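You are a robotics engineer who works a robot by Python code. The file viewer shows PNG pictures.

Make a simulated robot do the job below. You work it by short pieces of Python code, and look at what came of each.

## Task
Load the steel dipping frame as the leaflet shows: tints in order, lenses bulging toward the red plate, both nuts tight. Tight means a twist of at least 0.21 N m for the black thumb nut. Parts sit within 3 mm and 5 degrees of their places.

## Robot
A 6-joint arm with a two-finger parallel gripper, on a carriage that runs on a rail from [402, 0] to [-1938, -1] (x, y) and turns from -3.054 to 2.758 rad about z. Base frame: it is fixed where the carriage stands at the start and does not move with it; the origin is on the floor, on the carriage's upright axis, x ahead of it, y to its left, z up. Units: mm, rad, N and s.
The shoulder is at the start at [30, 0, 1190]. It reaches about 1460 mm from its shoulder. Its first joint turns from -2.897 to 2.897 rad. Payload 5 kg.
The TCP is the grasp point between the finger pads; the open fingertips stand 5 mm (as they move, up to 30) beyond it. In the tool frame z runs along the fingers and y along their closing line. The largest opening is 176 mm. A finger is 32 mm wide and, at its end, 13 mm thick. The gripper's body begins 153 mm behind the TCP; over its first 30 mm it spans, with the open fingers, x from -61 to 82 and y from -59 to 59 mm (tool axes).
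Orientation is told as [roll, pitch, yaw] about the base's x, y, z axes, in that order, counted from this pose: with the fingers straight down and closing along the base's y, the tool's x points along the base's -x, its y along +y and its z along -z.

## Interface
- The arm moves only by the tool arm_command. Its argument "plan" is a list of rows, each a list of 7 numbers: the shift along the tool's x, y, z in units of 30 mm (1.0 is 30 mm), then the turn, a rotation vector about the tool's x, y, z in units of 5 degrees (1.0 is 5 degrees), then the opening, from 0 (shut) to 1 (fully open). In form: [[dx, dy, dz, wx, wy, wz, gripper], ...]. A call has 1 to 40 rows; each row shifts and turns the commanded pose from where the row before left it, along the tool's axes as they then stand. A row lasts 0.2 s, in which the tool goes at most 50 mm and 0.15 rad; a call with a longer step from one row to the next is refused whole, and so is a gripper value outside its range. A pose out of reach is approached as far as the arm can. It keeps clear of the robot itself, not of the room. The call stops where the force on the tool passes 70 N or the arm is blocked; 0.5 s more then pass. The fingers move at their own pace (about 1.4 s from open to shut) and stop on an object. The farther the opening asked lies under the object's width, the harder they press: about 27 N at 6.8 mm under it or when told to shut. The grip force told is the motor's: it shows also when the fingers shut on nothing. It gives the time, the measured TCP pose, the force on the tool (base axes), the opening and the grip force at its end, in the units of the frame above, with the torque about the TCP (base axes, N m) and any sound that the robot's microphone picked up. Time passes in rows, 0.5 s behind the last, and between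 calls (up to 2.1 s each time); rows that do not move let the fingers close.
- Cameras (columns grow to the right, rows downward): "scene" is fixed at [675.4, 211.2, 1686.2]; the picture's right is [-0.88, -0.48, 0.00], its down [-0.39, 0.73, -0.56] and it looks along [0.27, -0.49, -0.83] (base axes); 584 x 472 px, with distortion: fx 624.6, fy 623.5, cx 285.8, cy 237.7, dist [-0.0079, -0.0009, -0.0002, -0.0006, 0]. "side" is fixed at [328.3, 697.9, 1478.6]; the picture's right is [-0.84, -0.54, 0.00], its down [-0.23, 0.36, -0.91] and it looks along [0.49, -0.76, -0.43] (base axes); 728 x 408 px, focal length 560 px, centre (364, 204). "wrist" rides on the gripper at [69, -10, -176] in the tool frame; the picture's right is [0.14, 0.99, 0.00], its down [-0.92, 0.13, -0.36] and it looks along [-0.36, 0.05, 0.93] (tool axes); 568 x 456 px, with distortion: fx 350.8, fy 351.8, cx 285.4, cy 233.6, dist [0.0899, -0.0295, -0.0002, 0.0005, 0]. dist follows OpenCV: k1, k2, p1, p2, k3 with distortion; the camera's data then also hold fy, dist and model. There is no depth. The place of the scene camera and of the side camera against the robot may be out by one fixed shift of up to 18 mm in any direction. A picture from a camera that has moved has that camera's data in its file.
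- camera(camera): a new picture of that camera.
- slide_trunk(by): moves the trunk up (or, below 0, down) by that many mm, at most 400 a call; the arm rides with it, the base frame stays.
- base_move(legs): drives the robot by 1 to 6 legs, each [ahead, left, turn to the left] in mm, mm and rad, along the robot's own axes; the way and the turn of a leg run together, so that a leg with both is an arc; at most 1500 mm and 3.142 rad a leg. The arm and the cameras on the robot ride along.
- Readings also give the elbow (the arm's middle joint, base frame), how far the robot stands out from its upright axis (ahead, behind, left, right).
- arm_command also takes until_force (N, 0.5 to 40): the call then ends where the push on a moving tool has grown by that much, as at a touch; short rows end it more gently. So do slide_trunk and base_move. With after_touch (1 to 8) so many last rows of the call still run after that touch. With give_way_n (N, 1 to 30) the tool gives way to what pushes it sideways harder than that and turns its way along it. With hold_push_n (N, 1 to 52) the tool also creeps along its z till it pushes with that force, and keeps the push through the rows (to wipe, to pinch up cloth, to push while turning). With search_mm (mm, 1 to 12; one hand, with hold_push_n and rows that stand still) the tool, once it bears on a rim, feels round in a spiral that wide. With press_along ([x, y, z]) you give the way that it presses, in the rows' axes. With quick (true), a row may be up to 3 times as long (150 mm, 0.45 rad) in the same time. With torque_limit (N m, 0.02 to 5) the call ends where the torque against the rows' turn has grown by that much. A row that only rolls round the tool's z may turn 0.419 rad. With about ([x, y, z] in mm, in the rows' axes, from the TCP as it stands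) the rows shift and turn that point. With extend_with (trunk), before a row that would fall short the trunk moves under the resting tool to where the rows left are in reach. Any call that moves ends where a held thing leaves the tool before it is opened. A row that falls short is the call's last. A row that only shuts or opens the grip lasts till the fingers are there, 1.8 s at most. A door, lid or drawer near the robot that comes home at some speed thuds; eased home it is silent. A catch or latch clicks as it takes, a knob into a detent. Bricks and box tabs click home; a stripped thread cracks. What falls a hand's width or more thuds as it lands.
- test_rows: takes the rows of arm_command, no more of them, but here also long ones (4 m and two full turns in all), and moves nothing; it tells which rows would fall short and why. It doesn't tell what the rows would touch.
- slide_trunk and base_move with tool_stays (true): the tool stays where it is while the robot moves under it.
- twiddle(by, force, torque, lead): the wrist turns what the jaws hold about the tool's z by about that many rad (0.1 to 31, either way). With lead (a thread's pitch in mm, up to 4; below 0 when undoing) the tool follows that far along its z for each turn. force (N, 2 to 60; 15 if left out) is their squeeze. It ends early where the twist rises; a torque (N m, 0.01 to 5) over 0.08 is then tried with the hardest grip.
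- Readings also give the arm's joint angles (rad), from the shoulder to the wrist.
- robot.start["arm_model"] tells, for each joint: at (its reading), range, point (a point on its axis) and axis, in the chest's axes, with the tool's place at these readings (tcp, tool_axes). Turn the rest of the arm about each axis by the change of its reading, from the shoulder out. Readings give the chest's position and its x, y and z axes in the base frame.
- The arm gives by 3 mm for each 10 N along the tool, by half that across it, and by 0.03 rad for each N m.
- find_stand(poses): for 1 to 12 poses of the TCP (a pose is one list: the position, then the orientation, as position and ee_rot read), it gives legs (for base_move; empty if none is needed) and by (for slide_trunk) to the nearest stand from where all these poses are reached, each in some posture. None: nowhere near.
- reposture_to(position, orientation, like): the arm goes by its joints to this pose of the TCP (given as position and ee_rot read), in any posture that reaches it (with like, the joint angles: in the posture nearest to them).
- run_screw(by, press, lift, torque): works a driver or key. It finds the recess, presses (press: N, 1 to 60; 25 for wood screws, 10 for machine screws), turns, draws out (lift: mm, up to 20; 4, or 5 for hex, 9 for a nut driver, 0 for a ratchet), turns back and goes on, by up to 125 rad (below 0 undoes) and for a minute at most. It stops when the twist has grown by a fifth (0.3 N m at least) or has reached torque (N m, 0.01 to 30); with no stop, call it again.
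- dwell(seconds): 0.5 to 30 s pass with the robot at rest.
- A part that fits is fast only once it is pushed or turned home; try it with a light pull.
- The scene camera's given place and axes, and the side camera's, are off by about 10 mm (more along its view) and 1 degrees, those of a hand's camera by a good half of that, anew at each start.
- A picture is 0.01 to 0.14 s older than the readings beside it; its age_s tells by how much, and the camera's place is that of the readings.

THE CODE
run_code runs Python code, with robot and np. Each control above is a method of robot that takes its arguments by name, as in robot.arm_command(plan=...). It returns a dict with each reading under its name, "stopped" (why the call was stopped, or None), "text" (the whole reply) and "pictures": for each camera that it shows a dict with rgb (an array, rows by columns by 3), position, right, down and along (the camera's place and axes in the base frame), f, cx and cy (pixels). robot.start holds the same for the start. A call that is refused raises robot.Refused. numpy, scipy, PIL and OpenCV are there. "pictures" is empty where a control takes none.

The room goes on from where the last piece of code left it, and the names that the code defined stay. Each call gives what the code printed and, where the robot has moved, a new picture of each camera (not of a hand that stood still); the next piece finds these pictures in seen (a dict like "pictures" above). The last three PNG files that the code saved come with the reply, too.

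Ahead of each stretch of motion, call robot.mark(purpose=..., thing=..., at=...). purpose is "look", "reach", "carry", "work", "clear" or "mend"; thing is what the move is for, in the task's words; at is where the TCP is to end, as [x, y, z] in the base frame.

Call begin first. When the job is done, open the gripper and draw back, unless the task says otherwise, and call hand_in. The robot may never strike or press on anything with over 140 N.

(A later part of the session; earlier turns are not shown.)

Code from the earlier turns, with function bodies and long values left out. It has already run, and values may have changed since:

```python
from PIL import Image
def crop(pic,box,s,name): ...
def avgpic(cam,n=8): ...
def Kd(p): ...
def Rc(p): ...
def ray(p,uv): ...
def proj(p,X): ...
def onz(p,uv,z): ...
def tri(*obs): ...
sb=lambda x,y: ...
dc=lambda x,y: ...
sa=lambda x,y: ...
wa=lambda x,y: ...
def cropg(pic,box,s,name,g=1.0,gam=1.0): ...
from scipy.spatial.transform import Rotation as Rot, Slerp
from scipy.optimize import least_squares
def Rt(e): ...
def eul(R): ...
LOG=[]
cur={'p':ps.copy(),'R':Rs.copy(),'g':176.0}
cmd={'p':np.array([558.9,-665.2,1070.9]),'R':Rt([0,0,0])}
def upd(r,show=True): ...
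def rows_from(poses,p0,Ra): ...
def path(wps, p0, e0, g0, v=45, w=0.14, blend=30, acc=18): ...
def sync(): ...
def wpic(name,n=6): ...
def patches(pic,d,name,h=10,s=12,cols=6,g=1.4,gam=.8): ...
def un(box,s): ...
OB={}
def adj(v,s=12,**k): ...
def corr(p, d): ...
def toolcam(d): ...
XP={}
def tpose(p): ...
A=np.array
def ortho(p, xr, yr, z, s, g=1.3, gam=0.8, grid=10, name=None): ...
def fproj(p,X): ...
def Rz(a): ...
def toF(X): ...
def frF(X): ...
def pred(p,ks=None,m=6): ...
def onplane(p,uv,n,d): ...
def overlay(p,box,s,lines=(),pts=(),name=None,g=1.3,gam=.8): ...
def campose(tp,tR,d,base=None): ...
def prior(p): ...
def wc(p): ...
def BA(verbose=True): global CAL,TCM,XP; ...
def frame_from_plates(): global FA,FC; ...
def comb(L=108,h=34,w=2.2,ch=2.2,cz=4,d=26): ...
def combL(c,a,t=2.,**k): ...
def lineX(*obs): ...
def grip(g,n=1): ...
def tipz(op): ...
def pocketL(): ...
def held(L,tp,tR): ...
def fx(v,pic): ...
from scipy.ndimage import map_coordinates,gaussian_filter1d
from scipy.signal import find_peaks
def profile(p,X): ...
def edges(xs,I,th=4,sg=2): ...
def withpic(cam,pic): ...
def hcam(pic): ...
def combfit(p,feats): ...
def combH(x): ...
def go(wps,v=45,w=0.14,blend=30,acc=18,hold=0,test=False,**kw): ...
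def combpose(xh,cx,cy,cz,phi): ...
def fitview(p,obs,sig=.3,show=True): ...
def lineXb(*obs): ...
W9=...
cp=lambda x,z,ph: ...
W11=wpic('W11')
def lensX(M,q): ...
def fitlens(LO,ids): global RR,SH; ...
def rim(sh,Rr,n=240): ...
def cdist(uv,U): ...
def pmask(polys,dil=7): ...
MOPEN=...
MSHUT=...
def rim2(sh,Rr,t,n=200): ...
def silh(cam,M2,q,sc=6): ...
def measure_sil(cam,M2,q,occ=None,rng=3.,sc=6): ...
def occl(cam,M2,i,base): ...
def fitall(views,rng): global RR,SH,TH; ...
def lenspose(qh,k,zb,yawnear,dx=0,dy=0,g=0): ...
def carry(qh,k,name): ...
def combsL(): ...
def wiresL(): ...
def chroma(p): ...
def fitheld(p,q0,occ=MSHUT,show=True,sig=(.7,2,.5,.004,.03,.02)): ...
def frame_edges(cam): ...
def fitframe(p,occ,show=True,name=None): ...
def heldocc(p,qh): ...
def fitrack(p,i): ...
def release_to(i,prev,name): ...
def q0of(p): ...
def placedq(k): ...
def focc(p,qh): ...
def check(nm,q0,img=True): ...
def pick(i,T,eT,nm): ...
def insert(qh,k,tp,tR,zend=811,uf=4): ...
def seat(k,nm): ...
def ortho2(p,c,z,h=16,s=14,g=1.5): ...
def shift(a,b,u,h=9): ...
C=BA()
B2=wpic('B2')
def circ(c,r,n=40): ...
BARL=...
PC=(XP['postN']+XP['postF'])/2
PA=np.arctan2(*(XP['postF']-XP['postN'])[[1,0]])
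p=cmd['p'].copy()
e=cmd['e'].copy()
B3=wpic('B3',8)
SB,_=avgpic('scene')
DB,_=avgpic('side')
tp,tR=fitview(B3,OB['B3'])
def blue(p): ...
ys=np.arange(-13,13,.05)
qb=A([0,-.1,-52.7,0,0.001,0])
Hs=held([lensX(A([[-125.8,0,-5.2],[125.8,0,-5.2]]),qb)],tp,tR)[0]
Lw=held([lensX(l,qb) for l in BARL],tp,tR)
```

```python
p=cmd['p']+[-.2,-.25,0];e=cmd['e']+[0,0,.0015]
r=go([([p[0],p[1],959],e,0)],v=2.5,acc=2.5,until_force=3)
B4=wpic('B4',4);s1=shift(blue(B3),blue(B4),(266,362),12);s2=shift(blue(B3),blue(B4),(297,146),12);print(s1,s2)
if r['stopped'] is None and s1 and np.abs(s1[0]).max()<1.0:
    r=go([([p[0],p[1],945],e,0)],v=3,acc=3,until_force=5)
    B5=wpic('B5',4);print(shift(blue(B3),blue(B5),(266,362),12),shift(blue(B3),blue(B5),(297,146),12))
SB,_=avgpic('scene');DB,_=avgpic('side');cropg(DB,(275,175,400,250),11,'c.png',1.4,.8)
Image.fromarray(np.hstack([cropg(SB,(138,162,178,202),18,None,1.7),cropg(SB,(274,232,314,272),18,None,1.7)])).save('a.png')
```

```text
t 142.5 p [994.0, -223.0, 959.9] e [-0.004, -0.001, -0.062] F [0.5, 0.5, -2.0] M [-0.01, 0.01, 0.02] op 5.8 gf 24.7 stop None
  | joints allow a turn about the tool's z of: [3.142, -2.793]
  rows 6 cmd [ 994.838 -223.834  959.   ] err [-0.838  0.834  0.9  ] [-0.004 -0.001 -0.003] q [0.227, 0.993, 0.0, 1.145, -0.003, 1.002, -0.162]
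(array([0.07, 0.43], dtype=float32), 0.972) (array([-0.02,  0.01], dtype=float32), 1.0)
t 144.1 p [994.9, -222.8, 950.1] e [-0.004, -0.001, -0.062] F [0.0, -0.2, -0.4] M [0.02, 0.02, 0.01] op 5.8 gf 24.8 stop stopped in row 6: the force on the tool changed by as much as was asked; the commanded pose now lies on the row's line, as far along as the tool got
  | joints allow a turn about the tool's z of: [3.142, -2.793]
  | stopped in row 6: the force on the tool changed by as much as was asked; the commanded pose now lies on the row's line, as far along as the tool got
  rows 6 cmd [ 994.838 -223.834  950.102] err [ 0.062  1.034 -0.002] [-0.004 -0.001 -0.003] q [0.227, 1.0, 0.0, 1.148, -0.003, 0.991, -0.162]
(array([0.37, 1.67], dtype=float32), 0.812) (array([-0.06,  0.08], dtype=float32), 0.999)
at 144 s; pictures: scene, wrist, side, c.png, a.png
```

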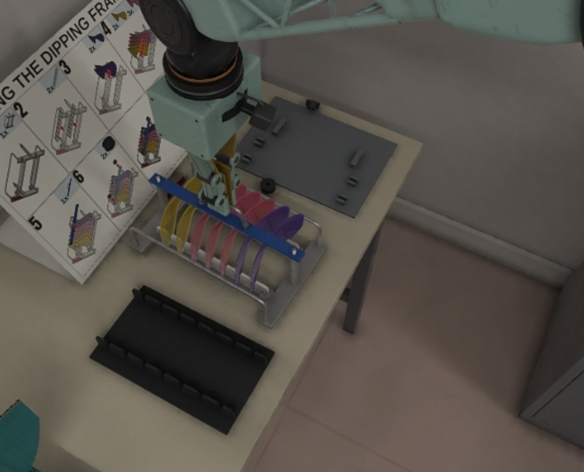

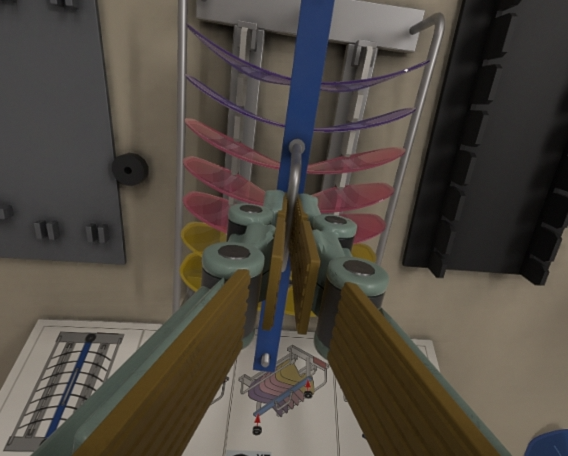

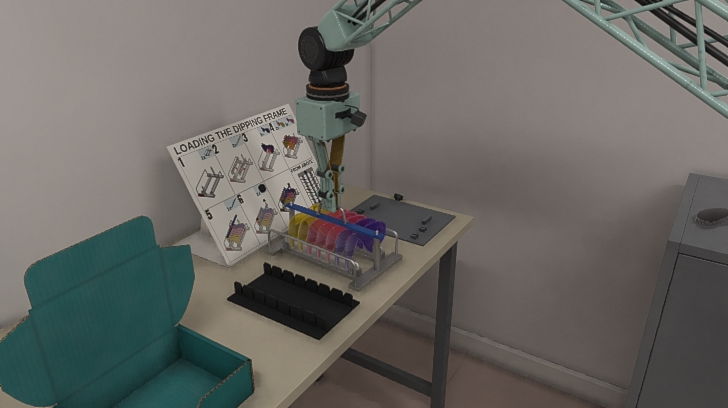

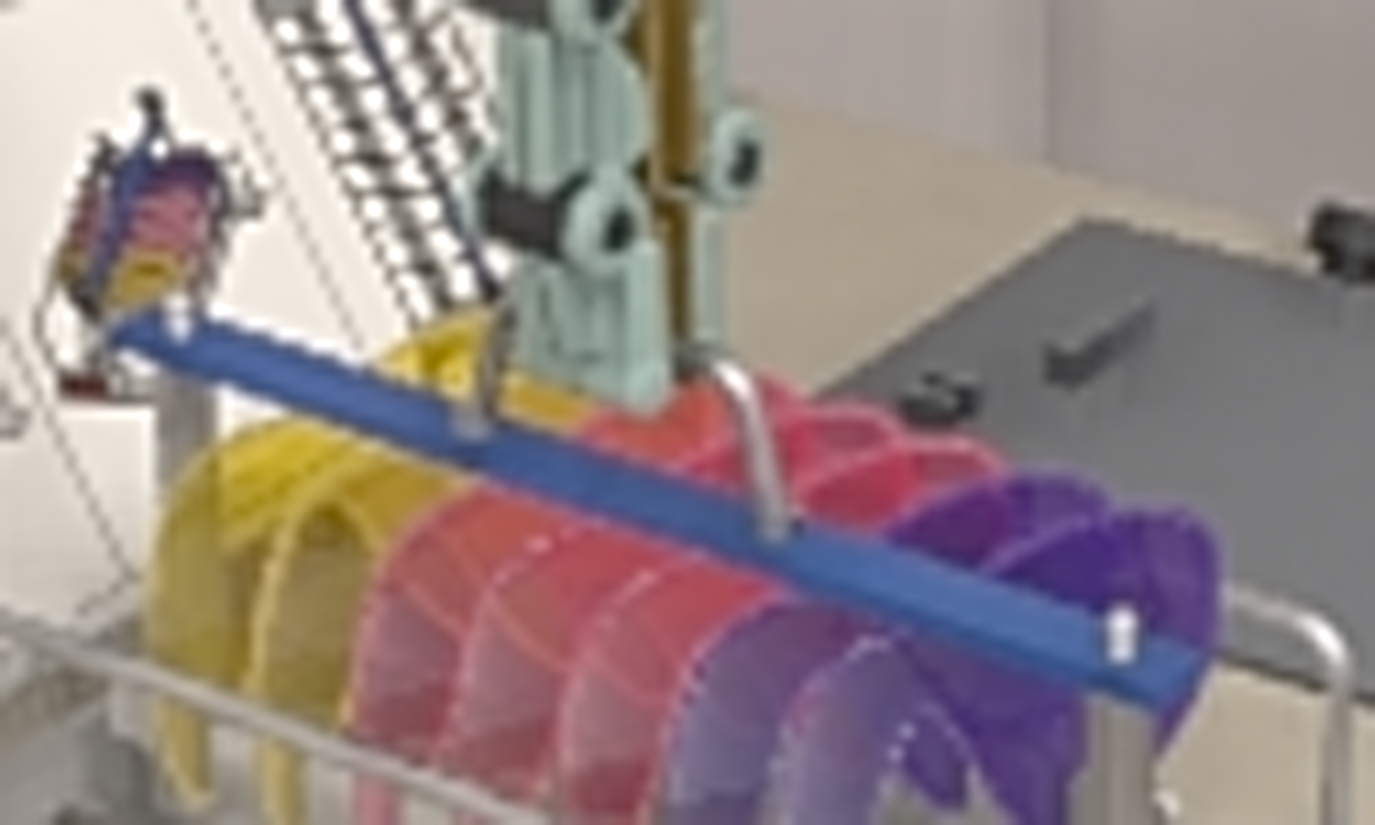

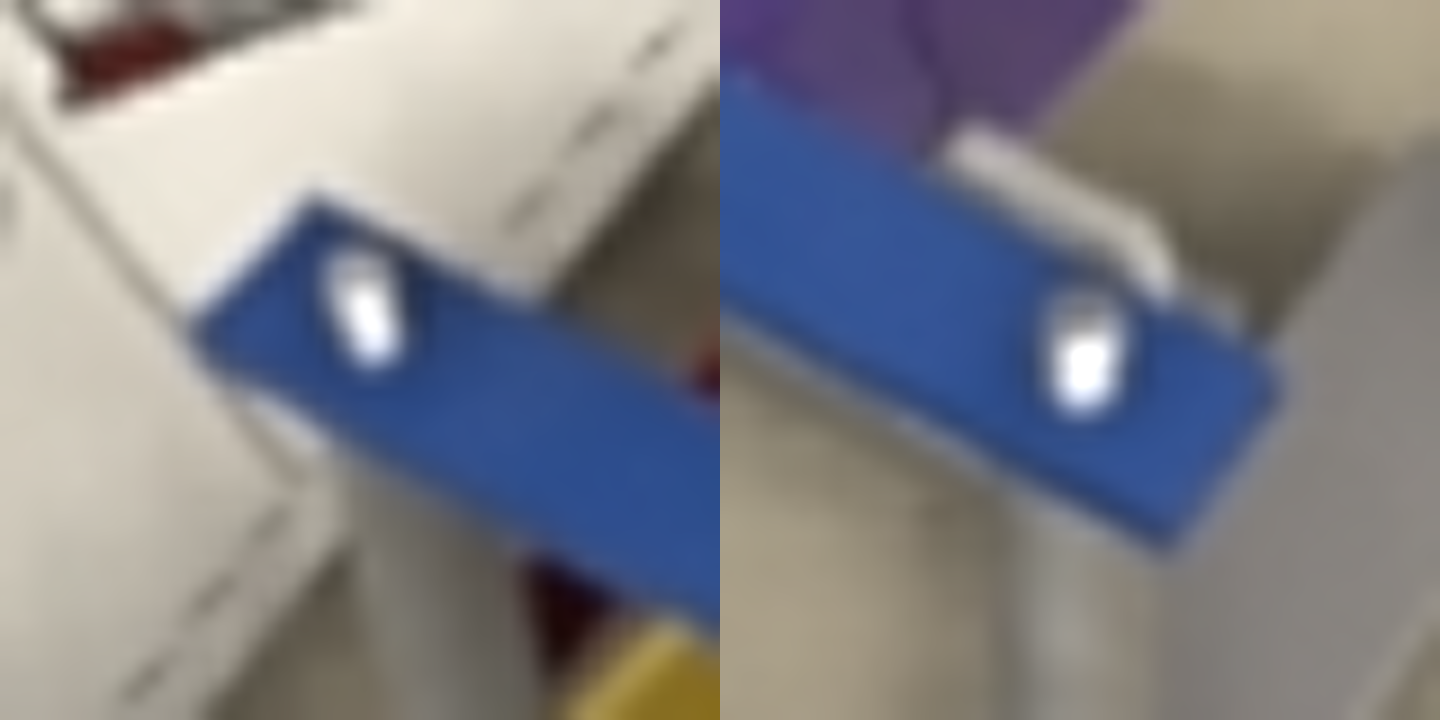

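```python
n2=tri((C['W2'],un((20,195),7)(153,240)),(C['W8'],un((80,215),7)(606-455,238)),(wc(W9),un((65,228),7)(1064-910,246)),(wc(B2),(160.5,257.5)),(C['B1'],(180,230.5)));print(n2)
def nutpts(sh,q):
    Rn,h1,rc,h2=sh;t=np.arange(12)*np.pi/6;t2=np.arange(24)*np.pi/12
    R=Rot.from_rotvec([q[3],q[4],0])*Rot.from_euler('z',q[5])
    hd=np.vstack([np.c_[Rn*np.cos(t),Rn*np.sin(t),0*t+z] for z in(0,-h1)]);co=np.vstack([np.c_[rc*np.cos(t2),rc*np.sin(t2),0*t2+z] for z in(-h1,-h1-h2)])
    return R.apply(hd)+q[:3],R.apply(co)+q[:3]
from scipy.spatial import ConvexHull
def sdh(uv,U): e=ConvexHull(uv).equations;return (U@e[:,:2].T+e[:,2]).max(1)
def nutedges(cam,sh,q,occ,rng):
    hd,co=[fproj(cam,X) for X in nutpts(sh,q)];out=[];img=np.log(cam['frgb'].mean(2)+15);ts=np.arange(-rng-1.5,rng+1.51,.1)
    for a,b in((hd,co),(co,hd)):
        V=a[ConvexHull(a).vertices];c=V.mean(0)
        for u0,u1 in zip(V,np.roll(V,-1,0)):
            L=np.linalg.norm(u1-u0);n=max(1,int(L/1.3));nn=A([u1[1]-u0[1],u0[0]-u1[0]])/L;nn*=np.sign(nn@(u0-c))
            for s in(np.arange(n)+.5)/n:
                u=u0+s*(u1-u0)
                if sdh(b,u[None])[0]<.7 or not(5<u[0]<img.shape[1]-5 and 5<u[1]<img.shape[0]-5) or (occ is not None and occ[int(u[1]),int(u[0])]):continue
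                Pp=u+ts[:,None]*nn;g=gaussian_filter1d(map_coordinates(cam['frgb'].mean(2),[Pp[:,1],Pp[:,0]],order=1),4,order=1)*10
                pk=[k for k in find_peaks(g,height=6)[0] if abs(ts[k])<rng]
                if pk:out.append(u+ts[max(pk,key=lambda k:g[k])]*nn)
    return A(out).reshape(-1,2)
def holec(cam,X,r=7):
    u=fproj(cam,X)[0];img=cam['frgb'].mean(2)
    for it in range(3):
        x,y=int(u[0]+.5),int(u[1]+.5);a=img[y-r:y+r+1,x-r:x+r+1];Y,X_=np.mgrid[-r:r+1,-r:r+1];lv=np.percentile(a,65);w=np.clip(lv*.85-a,0,lv*.45)*(X_**2+Y**2<=r*r);u=A([x+(w*X_).sum()/w.sum(),y+(w*Y).sum()/w.sum()])
    return u
NS=A([14.3,13,8,4.]);NQ={1:A([*XP['nut1'],0,0,0.]),2:A([*n2[0],.55,0,0.])}
NV={1:[(C['W1'],None),(C['W8'],MOPEN),(wc(W9),MSHUT),(C['W10'],MSHUT),(wc(W11),MSHUT),(C['B1'],None),(wc(B2),None),(wc(B3),None),(C['S'],None),(C['D'],None)],2:[(C['W2'],None),(C['W8'],None),(wc(W9),None),(wc(B2),None),(fx('S',SB),None),(fx('D',DB),None)]}
def fitnuts(rng):
    global NS
    ms=[(j,cam,nutedges(cam,NS,NQ[j],occ,rng if cam['f']<400 else min(rng,2)),holec(cam,NQ[j][:3]) if cam['f']<400 else None) for j in(1,2) for cam,occ in NV[j]]
    def res(x):
        r=[]
        for i,(j,cam,U,hc) in enumerate(ms):
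            q=x[4+6*(j-1):10+6*(j-1)];o=x[16+2*i:18+2*i];hd,co=[fproj(cam,X)+o for X in nutpts(x[:4],q)]
            r.append(np.minimum(sdh(hd,U),sdh(co,U))/.4);r.append(o/.4)
            if hc is not None:r.append((fproj(cam,q[:3])[0]+o-hc)/.15)
        return np.concatenate(r)
    s=least_squares(res,np.r_[NS,NQ[1],NQ[2],np.zeros(2*len(ms))],x_scale='jac',loss='soft_l1',max_nfev=25);NS=s.x[:4];NQ[1]=s.x[4:10];NQ[2]=s.x[10:16];print(NS,NQ[1],NQ[2],np.median(np.abs(s.fun))*.4)
for rng in(4,3,2,1.5):fitnuts(rng)
def nutL(q):
    hd,co=nutpts(NS,q);return [hd[list(range(12))+[0]],hd[list(range(12,24))+[12]],(co[list(range(24,48))+[24]],(255,0,0))]
def ov(cam,X,L,h=30,s=7,g=1.8):
    u=fproj(cam,X)[0].astype(int);u=np.maximum(u,h);return overlay(cam,(u[0]-h,u[1]-h,u[0]+h,u[1]+h),s,L,g=g,gam=.7)
Image.fromarray(np.vstack([np.hstack([ov(NV[1][i][0],NQ[1][:3],nutL(NQ[1])) for i in(2,4,6)]),np.hstack([ov(NV[2][i][0],NQ[2][:3],nutL(NQ[2])) for i in(0,2,3)]),np.hstack([ov(NV[2][4][0],NQ[2][:3],nutL(NQ[2]),15,14),ov(NV[2][5][0],NQ[2][:3],nutL(NQ[2]),15,14),ov(C['D'],NQ[1][:3],nutL(NQ[1]),15,14)])])).save('a.png')
for j in(1,2):hd,co=nutpts(NS,NQ[j]);print(hd[np.argmin(hd[:,2])],co[np.argmin(co[:,2])])
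```

```text
(array([1018.473, -578.993,  817.401]), [0.46, 0.39, 0.98, 1.56, 0.34])
[13.971 11.284  7.701  4.779] [ 998.323 -363.526  813.757   -0.011   -0.011    0.151] [1020.402 -581.279  812.972    0.693    0.021    0.167] 0.1376561219786936
[13.938 11.181  7.426  4.916] [ 998.338 -363.642  813.692   -0.003   -0.005    0.153] [1019.913 -580.695  813.918    0.694    0.02     0.172] 0.12234024828001111
[13.931 11.133  7.493  4.899] [ 998.346 -363.633  813.691   -0.003   -0.003    0.15 ] [1019.779 -580.549  814.182    0.696    0.018    0.172] 0.11363827403100402
[13.932 11.112  7.468  4.943] [ 998.346 -363.634  813.686   -0.002   -0.003    0.15 ] [1019.788 -580.58   814.146    0.698    0.017    0.168] 0.11469608712430812
[ 985.41  -358.569  802.525] [ 991.443 -360.936  797.605]
[1021.862 -583.954  796.771] [1018.793 -575.967  797.079]
at 144 s; pictures: a.png
```

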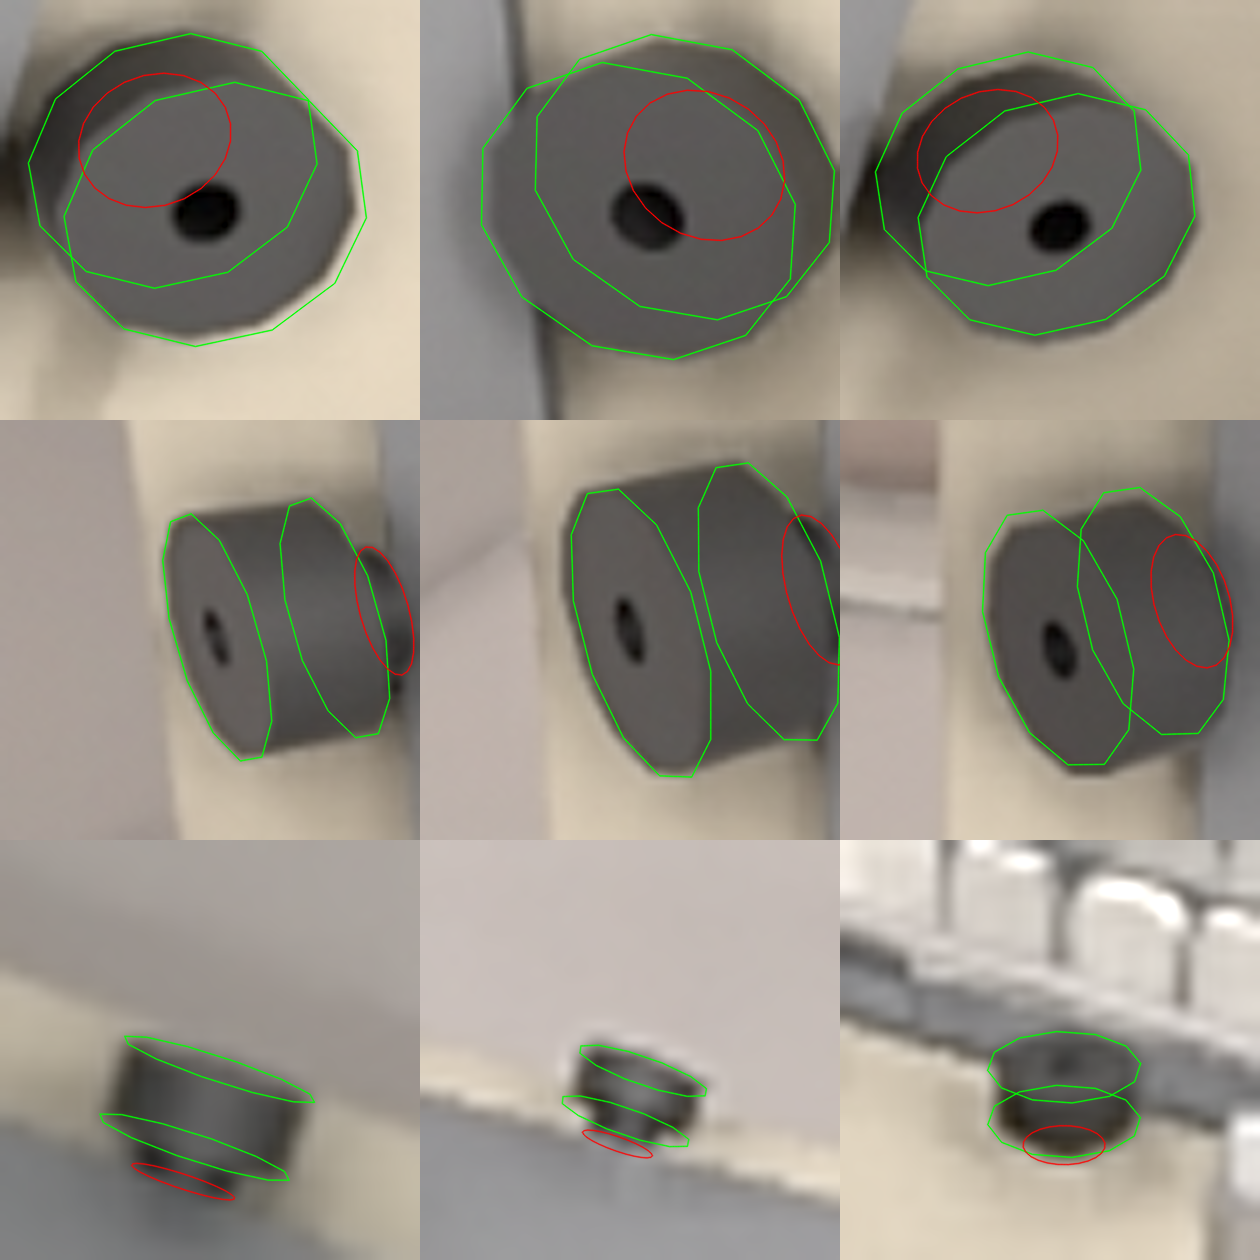

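```python
p=cmd['p'].copy();e=cmd['e'].copy();robot.mark(purpose='clear',thing='blue bar',at=[float(p[0]),float(p[1]),985.])
grip(20);assert cur['r']['opening']>15
N=NQ[1][:3];Y1=NQ[1][5]+np.pi/12+np.pi/3
robot.mark(purpose='reach',thing='first black thumb nut',at=[float(N[0]),float(N[1]),833.])
go([([p[0],p[1],972],e,20),([p[0],p[1]-4,992],e+[0,0,.05],38),([N[0],N[1]+4,975],[0,0,1.0],38),([N[0],N[1],880],[0,0,Y1],38),([N[0],N[1],856],[0,0,Y1],38)],v=36,w=.145,acc=12,blend=[2,10,40,10],hold=1)
N1=wpic('N1');u=holec(wc(N1),N,8);X=onz(wc(N1),u,N[2]);print(X,X-N,'nut - tcp',X-prior(N1)[0],Y1)
overlay(wc(N1),(0,0,568,456),2.5,nutL(NQ[1]),name='a.png');
```

```text
t 144.7 p [994.8, -222.8, 950.0] e [-0.004, -0.001, -0.062] F [0.1, -0.2, -0.3] M [-0.01, -0.02, 0.03] op 19.8 gf 0.0 stop None
  | mean force: [-0.12, 0.02, 0.37]
  | joints allow a turn about the tool's z of: [3.142, -2.793]
t 148.2 p [997.8, -363.5, 856.6] e [0.002, 0.001, 1.461] F [-0.2, 0.9, -0.4] M [0.0, -0.03, 0.01] op 37.9 gf 0.0 stop None
  | joints allow a turn about the tool's z of: [4.712, -1.047]
  rows 16 cmd [ 998.346 -363.634  856.   ] err [-0.546  0.134  0.6  ] [-0.001  0.002  0.002] q [0.36, 1.164, 0.0, 0.976, -0.002, 1.004, -1.819]
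code63:26: RuntimeWarning: invalid value encountered in scalar divide
  x,y=int(u[0]+.5),int(u[1]+.5);a=img[y-r:y+r+1,x-r:x+r+1];Y,X_=np.mgrid[-r:r+1,-r:r+1];lv=np.percentile(a,65);w=np.clip(lv*.85-a,0,lv*.45)*(X_**2+Y**2<=r*r);u=A([x+(w*X_).sum()/w.sum(),y+(w*Y).sum()/w.sum()])
Traceback (most recent call last):
  File "code64", line 7, in <module>
    N1=wpic('N1');u=holec(wc(N1),N,8);X=onz(wc(N1),u,N[2]);print(X,X-N,'nut - tcp',X-prior(N1)[0],Y1)
                    ~~~~~^^^^^^^^^^^^
  File "code63", line 26, in holec
    x,y=int(u[0]+.5),int(u[1]+.5);a=img[y-r:y+r+1,x-r:x+r+1];Y,X_=np.mgrid[-r:r+1,-r:r+1];lv=np.percentile(a,65);w=np.clip(lv*.85-a,0,lv*.45)*(X_**2+Y**2<=r*r);u=A([x+(w*X_).sum()/w.sum(),y+(w*Y).sum()/w.sum()])
        ~~~^^^^^^^^^
ValueError: cannot convert float NaN to integer
at 148 s; pictures: scene, wrist, side
```

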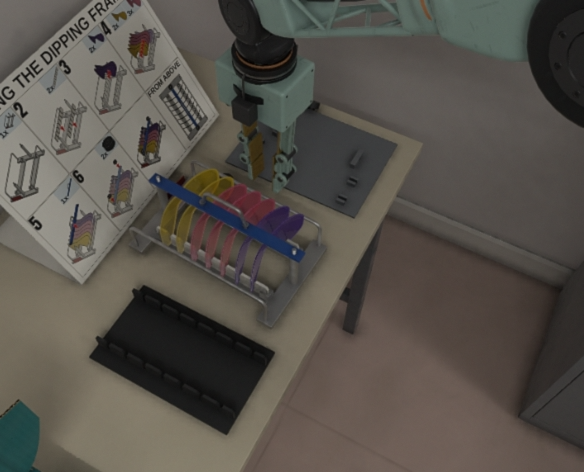

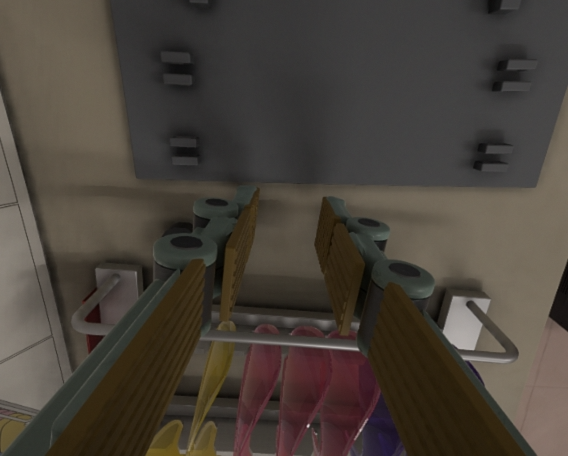

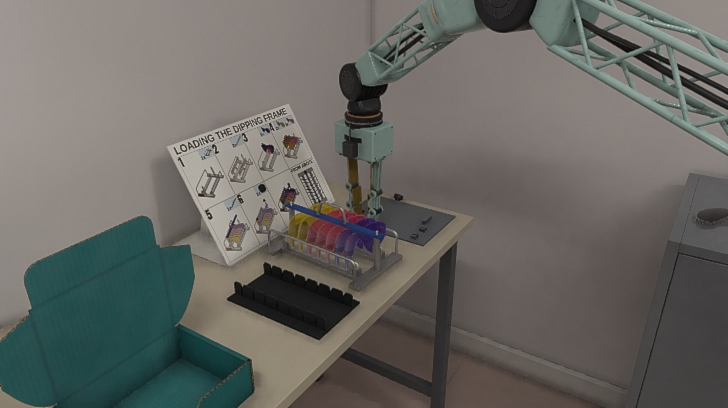

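```python
SB,_=avgpic('scene');DB,_=avgpic('side');print(LOG[-1]['text'])
cropg(N1,(130,180,260,290),10,'a.png',2.2,.7);cropg(SB,(190,80,350,220),9,'b.png',1.8,.75);cropg(DB,(310,180,430,250),11,'c.png',1.5,.8)
print(onz(wc(N1),(178,235),808))
```

```text
time: 148.2
position: [997.8, -363.5, 856.6]
ee_rot: [0.002, 0.001, 1.461]
contact_force: [-0.2, 0.9, -0.4]
moment: [0.0, -0.03, 0.01]
opening: 37.9
grip_force: 0.0
joint angles: [0.36, 1.164, 0.0, 0.976, -0.002, 1.004, -1.819]
elbow: [606.7, -218.3, 1406.4]
joints allow a turn about the tool's z of: [4.712, -1.047]
trunk travel left (down, up): [-157.0, 193.0]
robot x, y, heading: [-2.3, -2.6, -0.001]
stands out: [1065.0, 2168.0, 355.0, 453.0]
chest position: [-0.1, -0.7, 1190.4]
chest axes: [[1.0, 0.0, 0.0001], [0.0, 1.0, 0.0], [-0.0001, 0.0, 1.0]]
[1071.089 -342.754  808.   ]
at 148 s; pictures: a.png, b.png, c.png
```

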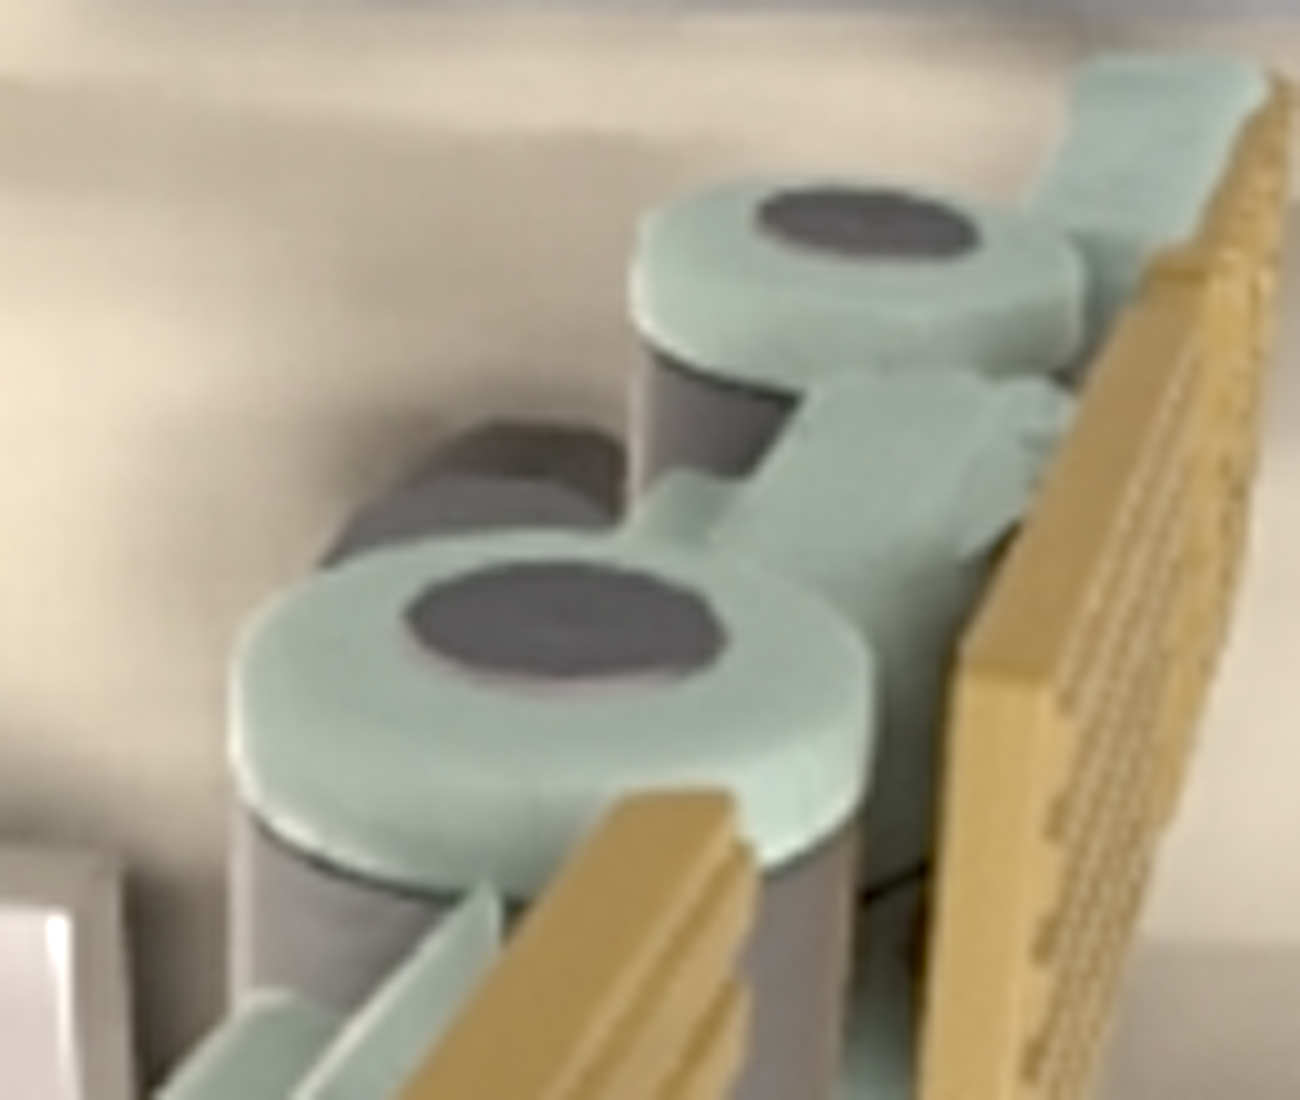

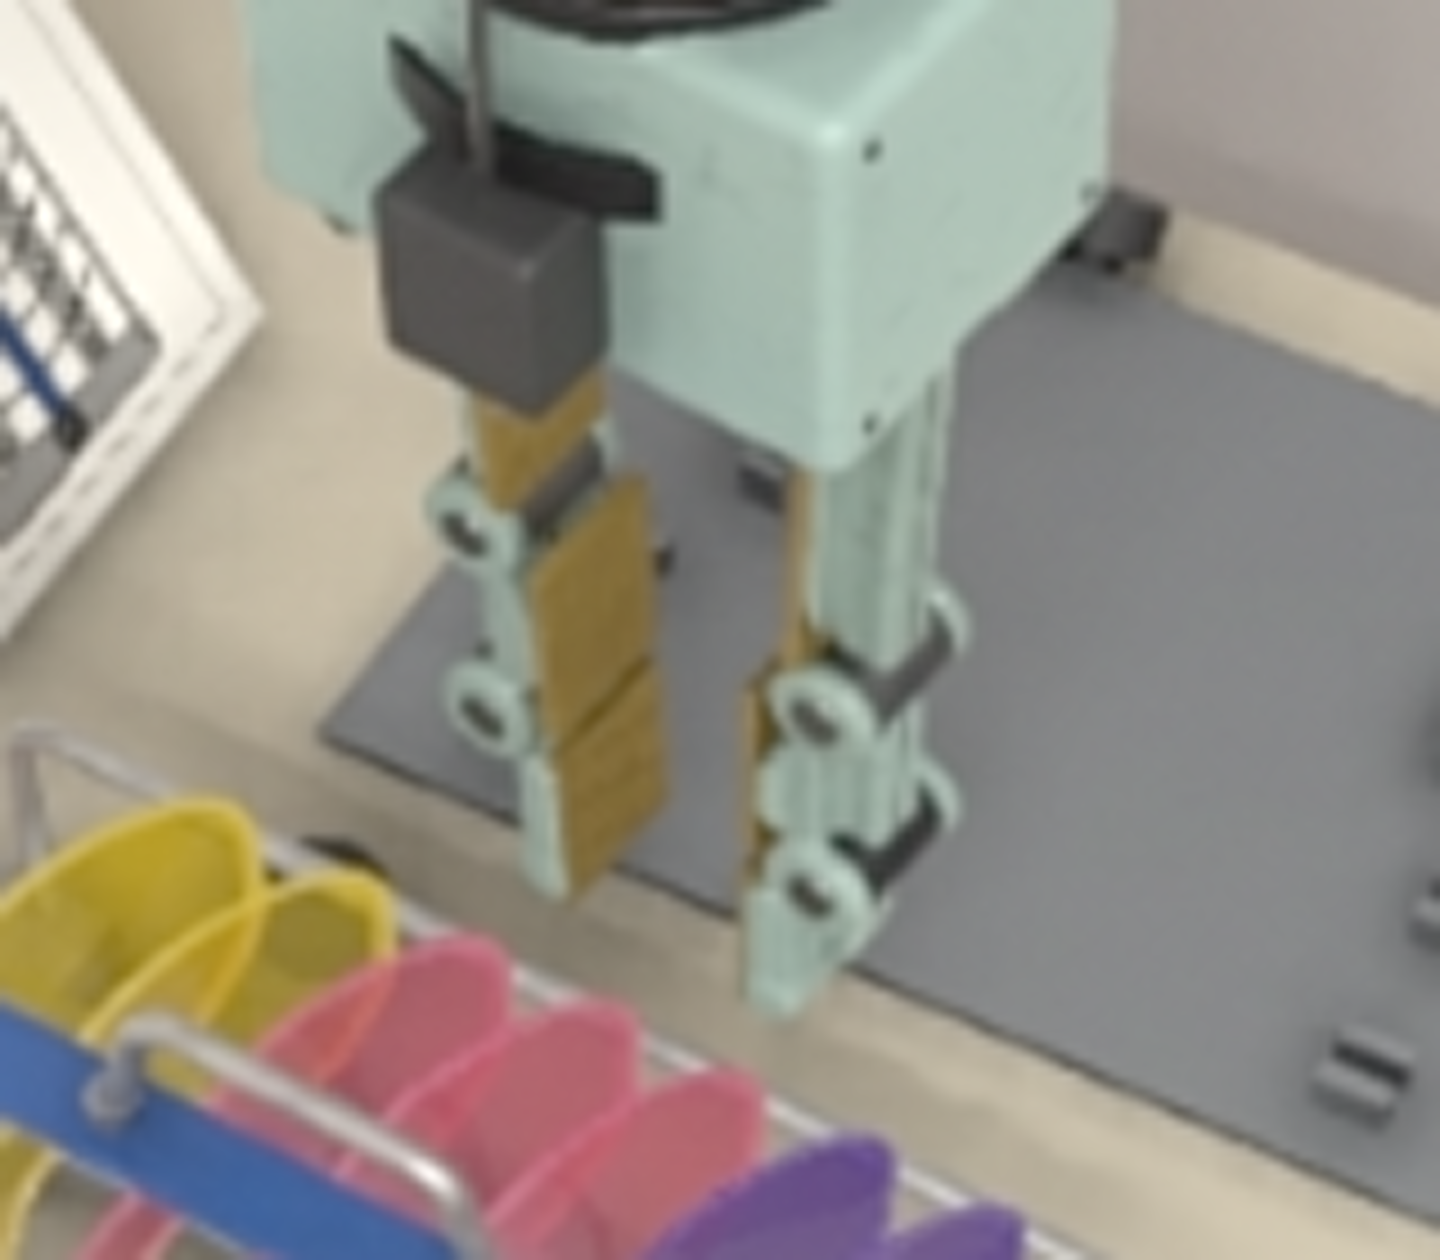

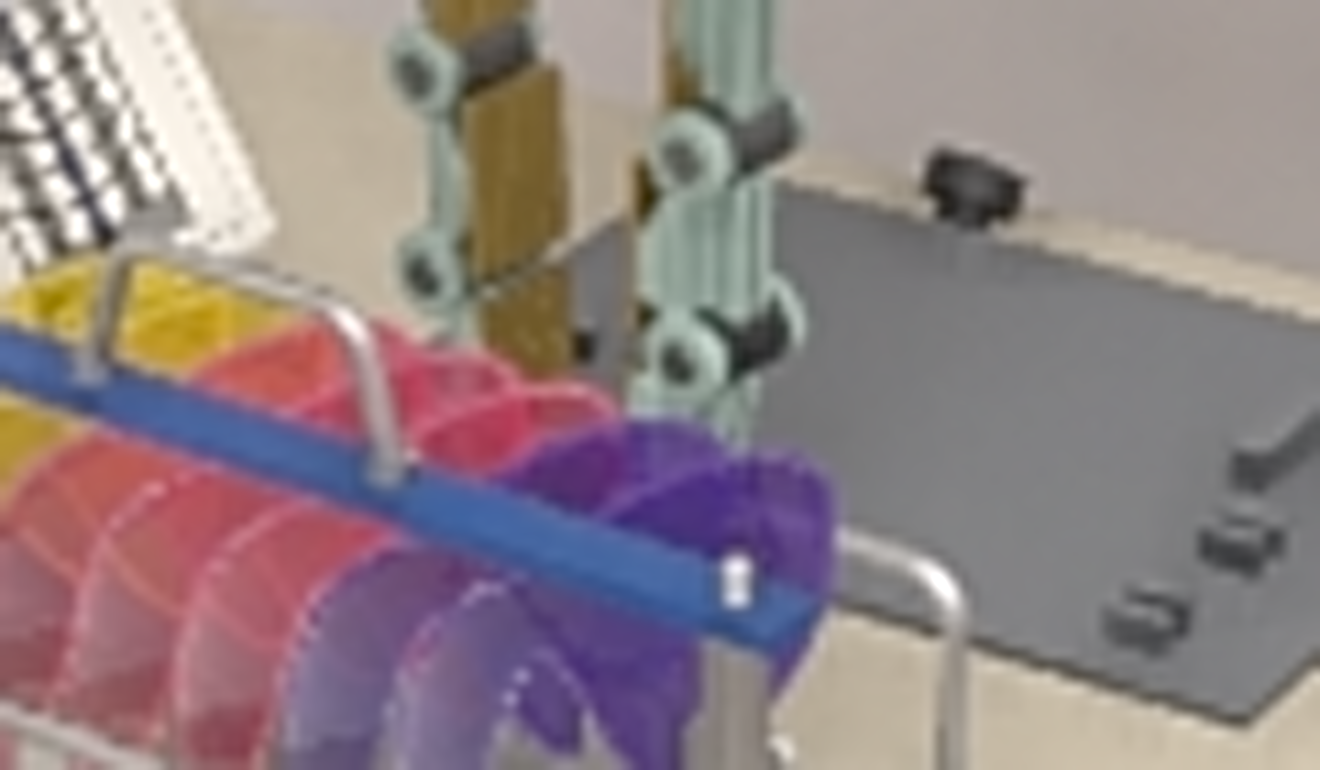

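```python
f=un((130,180),10);cam=wc(N1)
Utop=A([f(*u) for u in[(328,555),(365,510),(440,477),(500,476),(548,480),(590,500)]]);Uall=A([f(*u) for u in[(430,455),(470,428),(520,420),(570,423),(615,437)]])
Us=A([un((190,80),9)(*u) for u in[(315,838),(345,839),(375,855)]])
best=[]
for y0 in np.arange(0,.52,.09):
    def res(x):
        hd,_=nutpts(NS,A([x[0],x[1],813.7,0,0,x[2]]));return np.r_[sdh(fproj(cam,hd[:12]),Utop),sdh(fproj(cam,hd),Uall),sdh(fproj(C['S'],hd),Us)*.5]
    s=least_squares(res,[1070,-338,y0],x_scale=[1,1,.1]);best.append((s.cost,s.x))
for c,x in sorted(best,key=lambda b:b[0]):print(round(c,3),x,toF([x[0],x[1],0]))
x=min(best,key=lambda b:b[0])[1];NQ[1]=A([x[0],x[1],813.7,0,0,x[2]]);overlay(cam,(130,180,260,290),10,nutL(NQ[1]),name='a.png',g=2.2,gam=.7);
```

```text
0.253 [1068.359 -337.017    0.238] [  80.247 -108.821    0.   ]
0.253 [1068.359 -337.017    0.238] [  80.247 -108.821    0.   ]
0.256 [1068.367 -337.019    0.268] [  80.255 -108.823    0.   ]
0.548 [1068.299 -337.051    0.373] [  80.189 -108.858    0.   ]
0.548 [1068.299 -337.051    0.373] [  80.189 -108.858    0.   ]
0.835 [1068.287 -337.045    0.507] [  80.177 -108.853    0.   ]
at 148 s; pictures: a.png
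```

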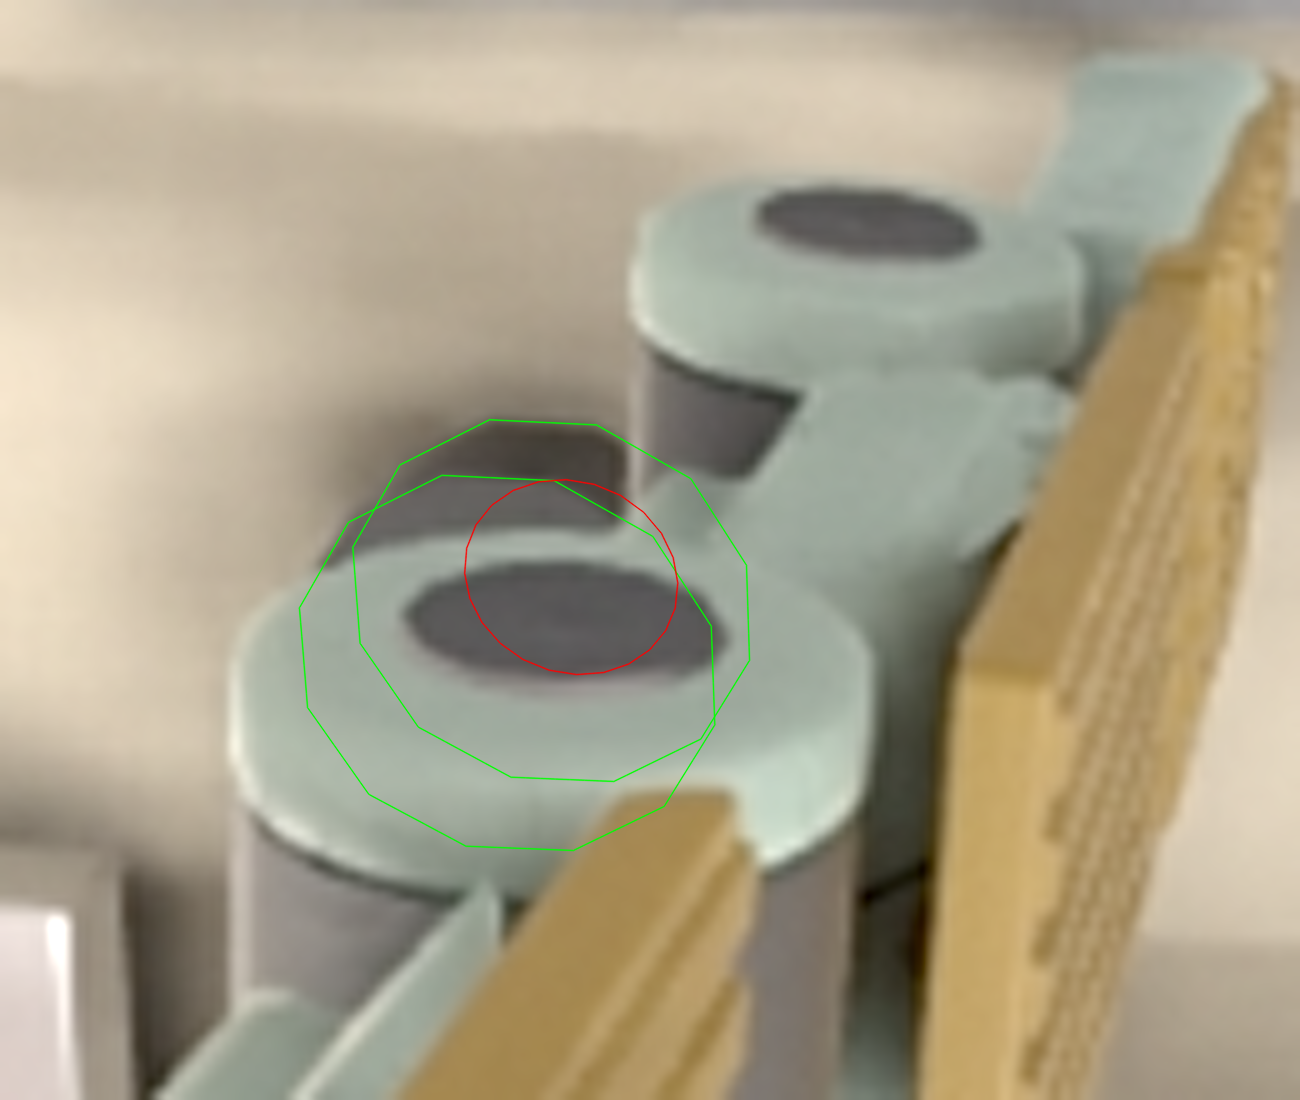

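```python
N=NQ[1][:3];Y1=NQ[1][5]+np.pi/12+np.pi/3
robot.mark(purpose='reach',thing='first black thumb nut',at=[float(N[0]),float(N[1]),832.])
go([([N[0],N[1],854],[0,0,Y1],38)],v=22,acc=10,hold=1)
N1=wpic('N1');overlay(wc(N1),(200,130,400,290),7,nutL(NQ[1]),name='a.png',g=1.8,gam=.7)
u=holec(wc(N1),N,8);X=onz(wc(N1),u,N[2]);print(X,X-N,'nut - tcp',X-prior(N1)[0],Y1)
```

```text
t 150.0 p [1068.9, -336.9, 852.9] e [0.004, 0.0, 1.546] F [-1.4, 0.2, 1.1] M [-0.01, 0.0, 0.02] op 37.9 gf 0.0 stop None
  | joints allow a turn about the tool's z of: [4.712, -1.047]
  rows 7 cmd [1068.359 -337.017  854.   ] err [ 0.541  0.117 -1.1  ] [ 0.     0.004 -0.001] q [0.312, 1.304, 0.0, 0.642, -0.002, 1.199, -1.857]
[1069.332 -337.616  813.7  ] [ 0.973 -0.599  0.   ] nut - tcp [  0.89   -0.605 -39.745] 1.5470773248657959
at 150 s; pictures: scene, wrist, side, a.png
```

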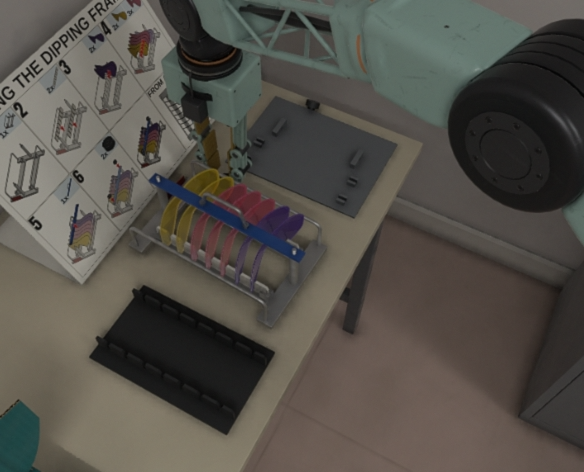

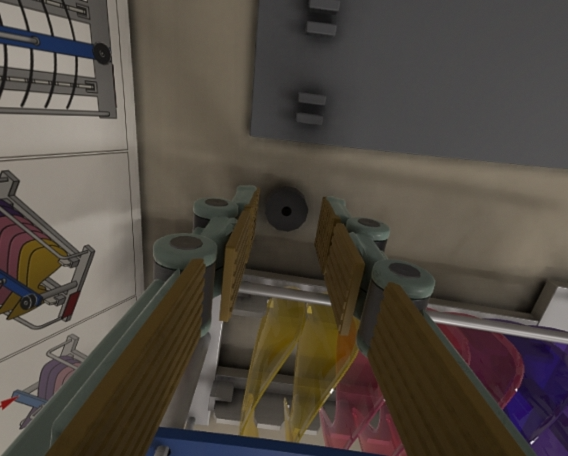

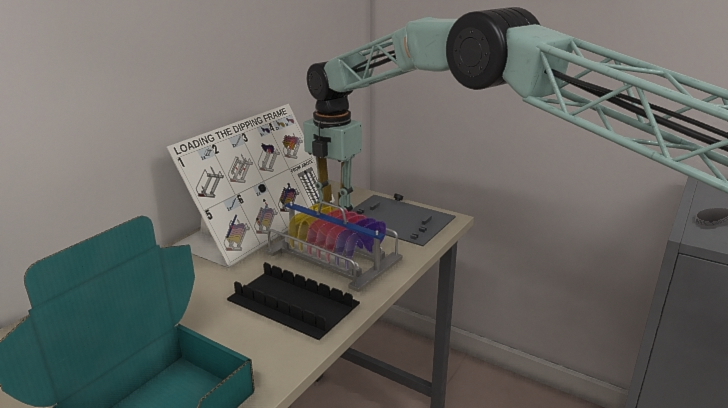

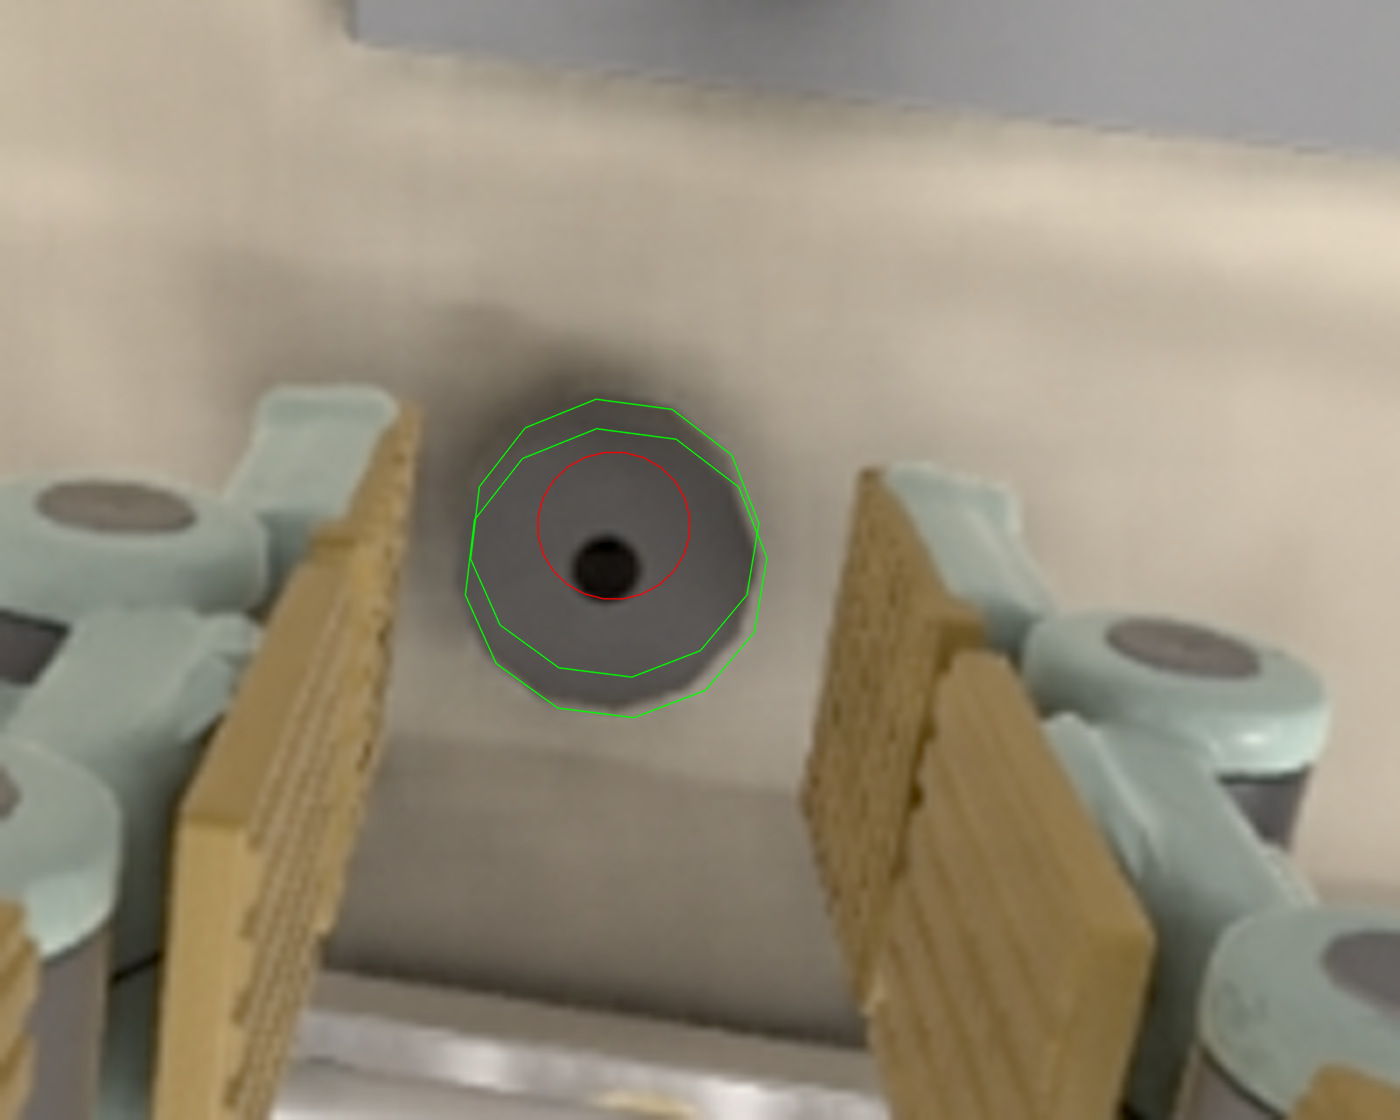

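```python
def fitnut1(cam,q0,sig,occ=None,hole=True,yaws=(0,)):
    out=[]
    for dy in yaws:
        q=q0.copy();q[5]+=dy;hc=holec(cam,q[:3],8) if hole else None
        for rng in(3.5,2,1.5):
            U=nutedges(cam,NS,q,occ,rng)
            def res(x):
                hd,co=[fproj(cam,X) for X in nutpts(NS,x)];return np.r_[np.minimum(sdh(hd,U),sdh(co,U))/.4,((fproj(cam,x[:3])[0]-hc)/.1 if hole else []),(x-q0)/sig]
            s=least_squares(res,q,x_scale=[1,1,1,.05,.05,.05],loss='soft_l1');q=s.x
        out.append((s.cost,q,len(U)))
    c,q,n=min(out,key=lambda o:o[0]);print('nut',q,'cost %.1f'%c,n);return q
q=fitnut1(wc(N1),NQ[1],A([3,3,.4,.002,.002,1]),yaws=(-.17,0,.17));Y1=q[5]+np.pi/12+np.pi/3;a,_=prior(N1);print(Y1)
assert abs(Y1-1.509)<.11
G=cmd['p']+(q[:3]-a)*[1,1,0];G[2]=832.3
go([(G,[0,0,Y1],38)],v=10,acc=7);grip(0)
N2=wpic('N2');hq=A([0,0,813.7-.5*(prior(N2)[0][2]+832.0),0,0,np.pi/12]);u=holec(hcam(N2),hq[:3],8);print(hq,onz(hcam(N2),u,hq[2]))
overlay(hcam(N2),(200,130,400,290),7,nutL(hq),name='a.png',g=1.8,gam=.7);
```

```text
nut [1069.346 -337.536  813.684    0.      -0.001    0.178] cost 5.8 70
1.4869534547890666
t 151.3 p [1068.1, -337.0, 832.5] e [0.0, 0.008, 1.489] F [-1.3, -0.4, 0.0] M [0.06, -0.03, 0.04] op 37.9 gf 0.0 stop None
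  | joints allow a turn about the tool's z of: [4.712, -1.222]
  rows 4 cmd [1069.263 -337.542  832.3  ] err [-1.163  0.542  0.2  ] [-0.008  0.001  0.002] q [0.312, 1.323, 0.0, 0.646, -0.007, 1.173, -1.798]
t 152.0 p [1069.7, -337.9, 833.2] e [0.0, 0.008, 1.489] F [-0.3, -0.2, 0.0] M [-0.01, -0.03, -0.01] op 26.8 gf 26.8 stop None
  | mean force: [-0.18, 0.07, 0.2]
  | joints allow a turn about the tool's z of: [4.712, -1.222]
[  0.      0.    -18.61    0.      0.      0.262] [  0.819  -0.171 -18.61 ]
at 152 s; pictures: scene, wrist, side, a.png
```

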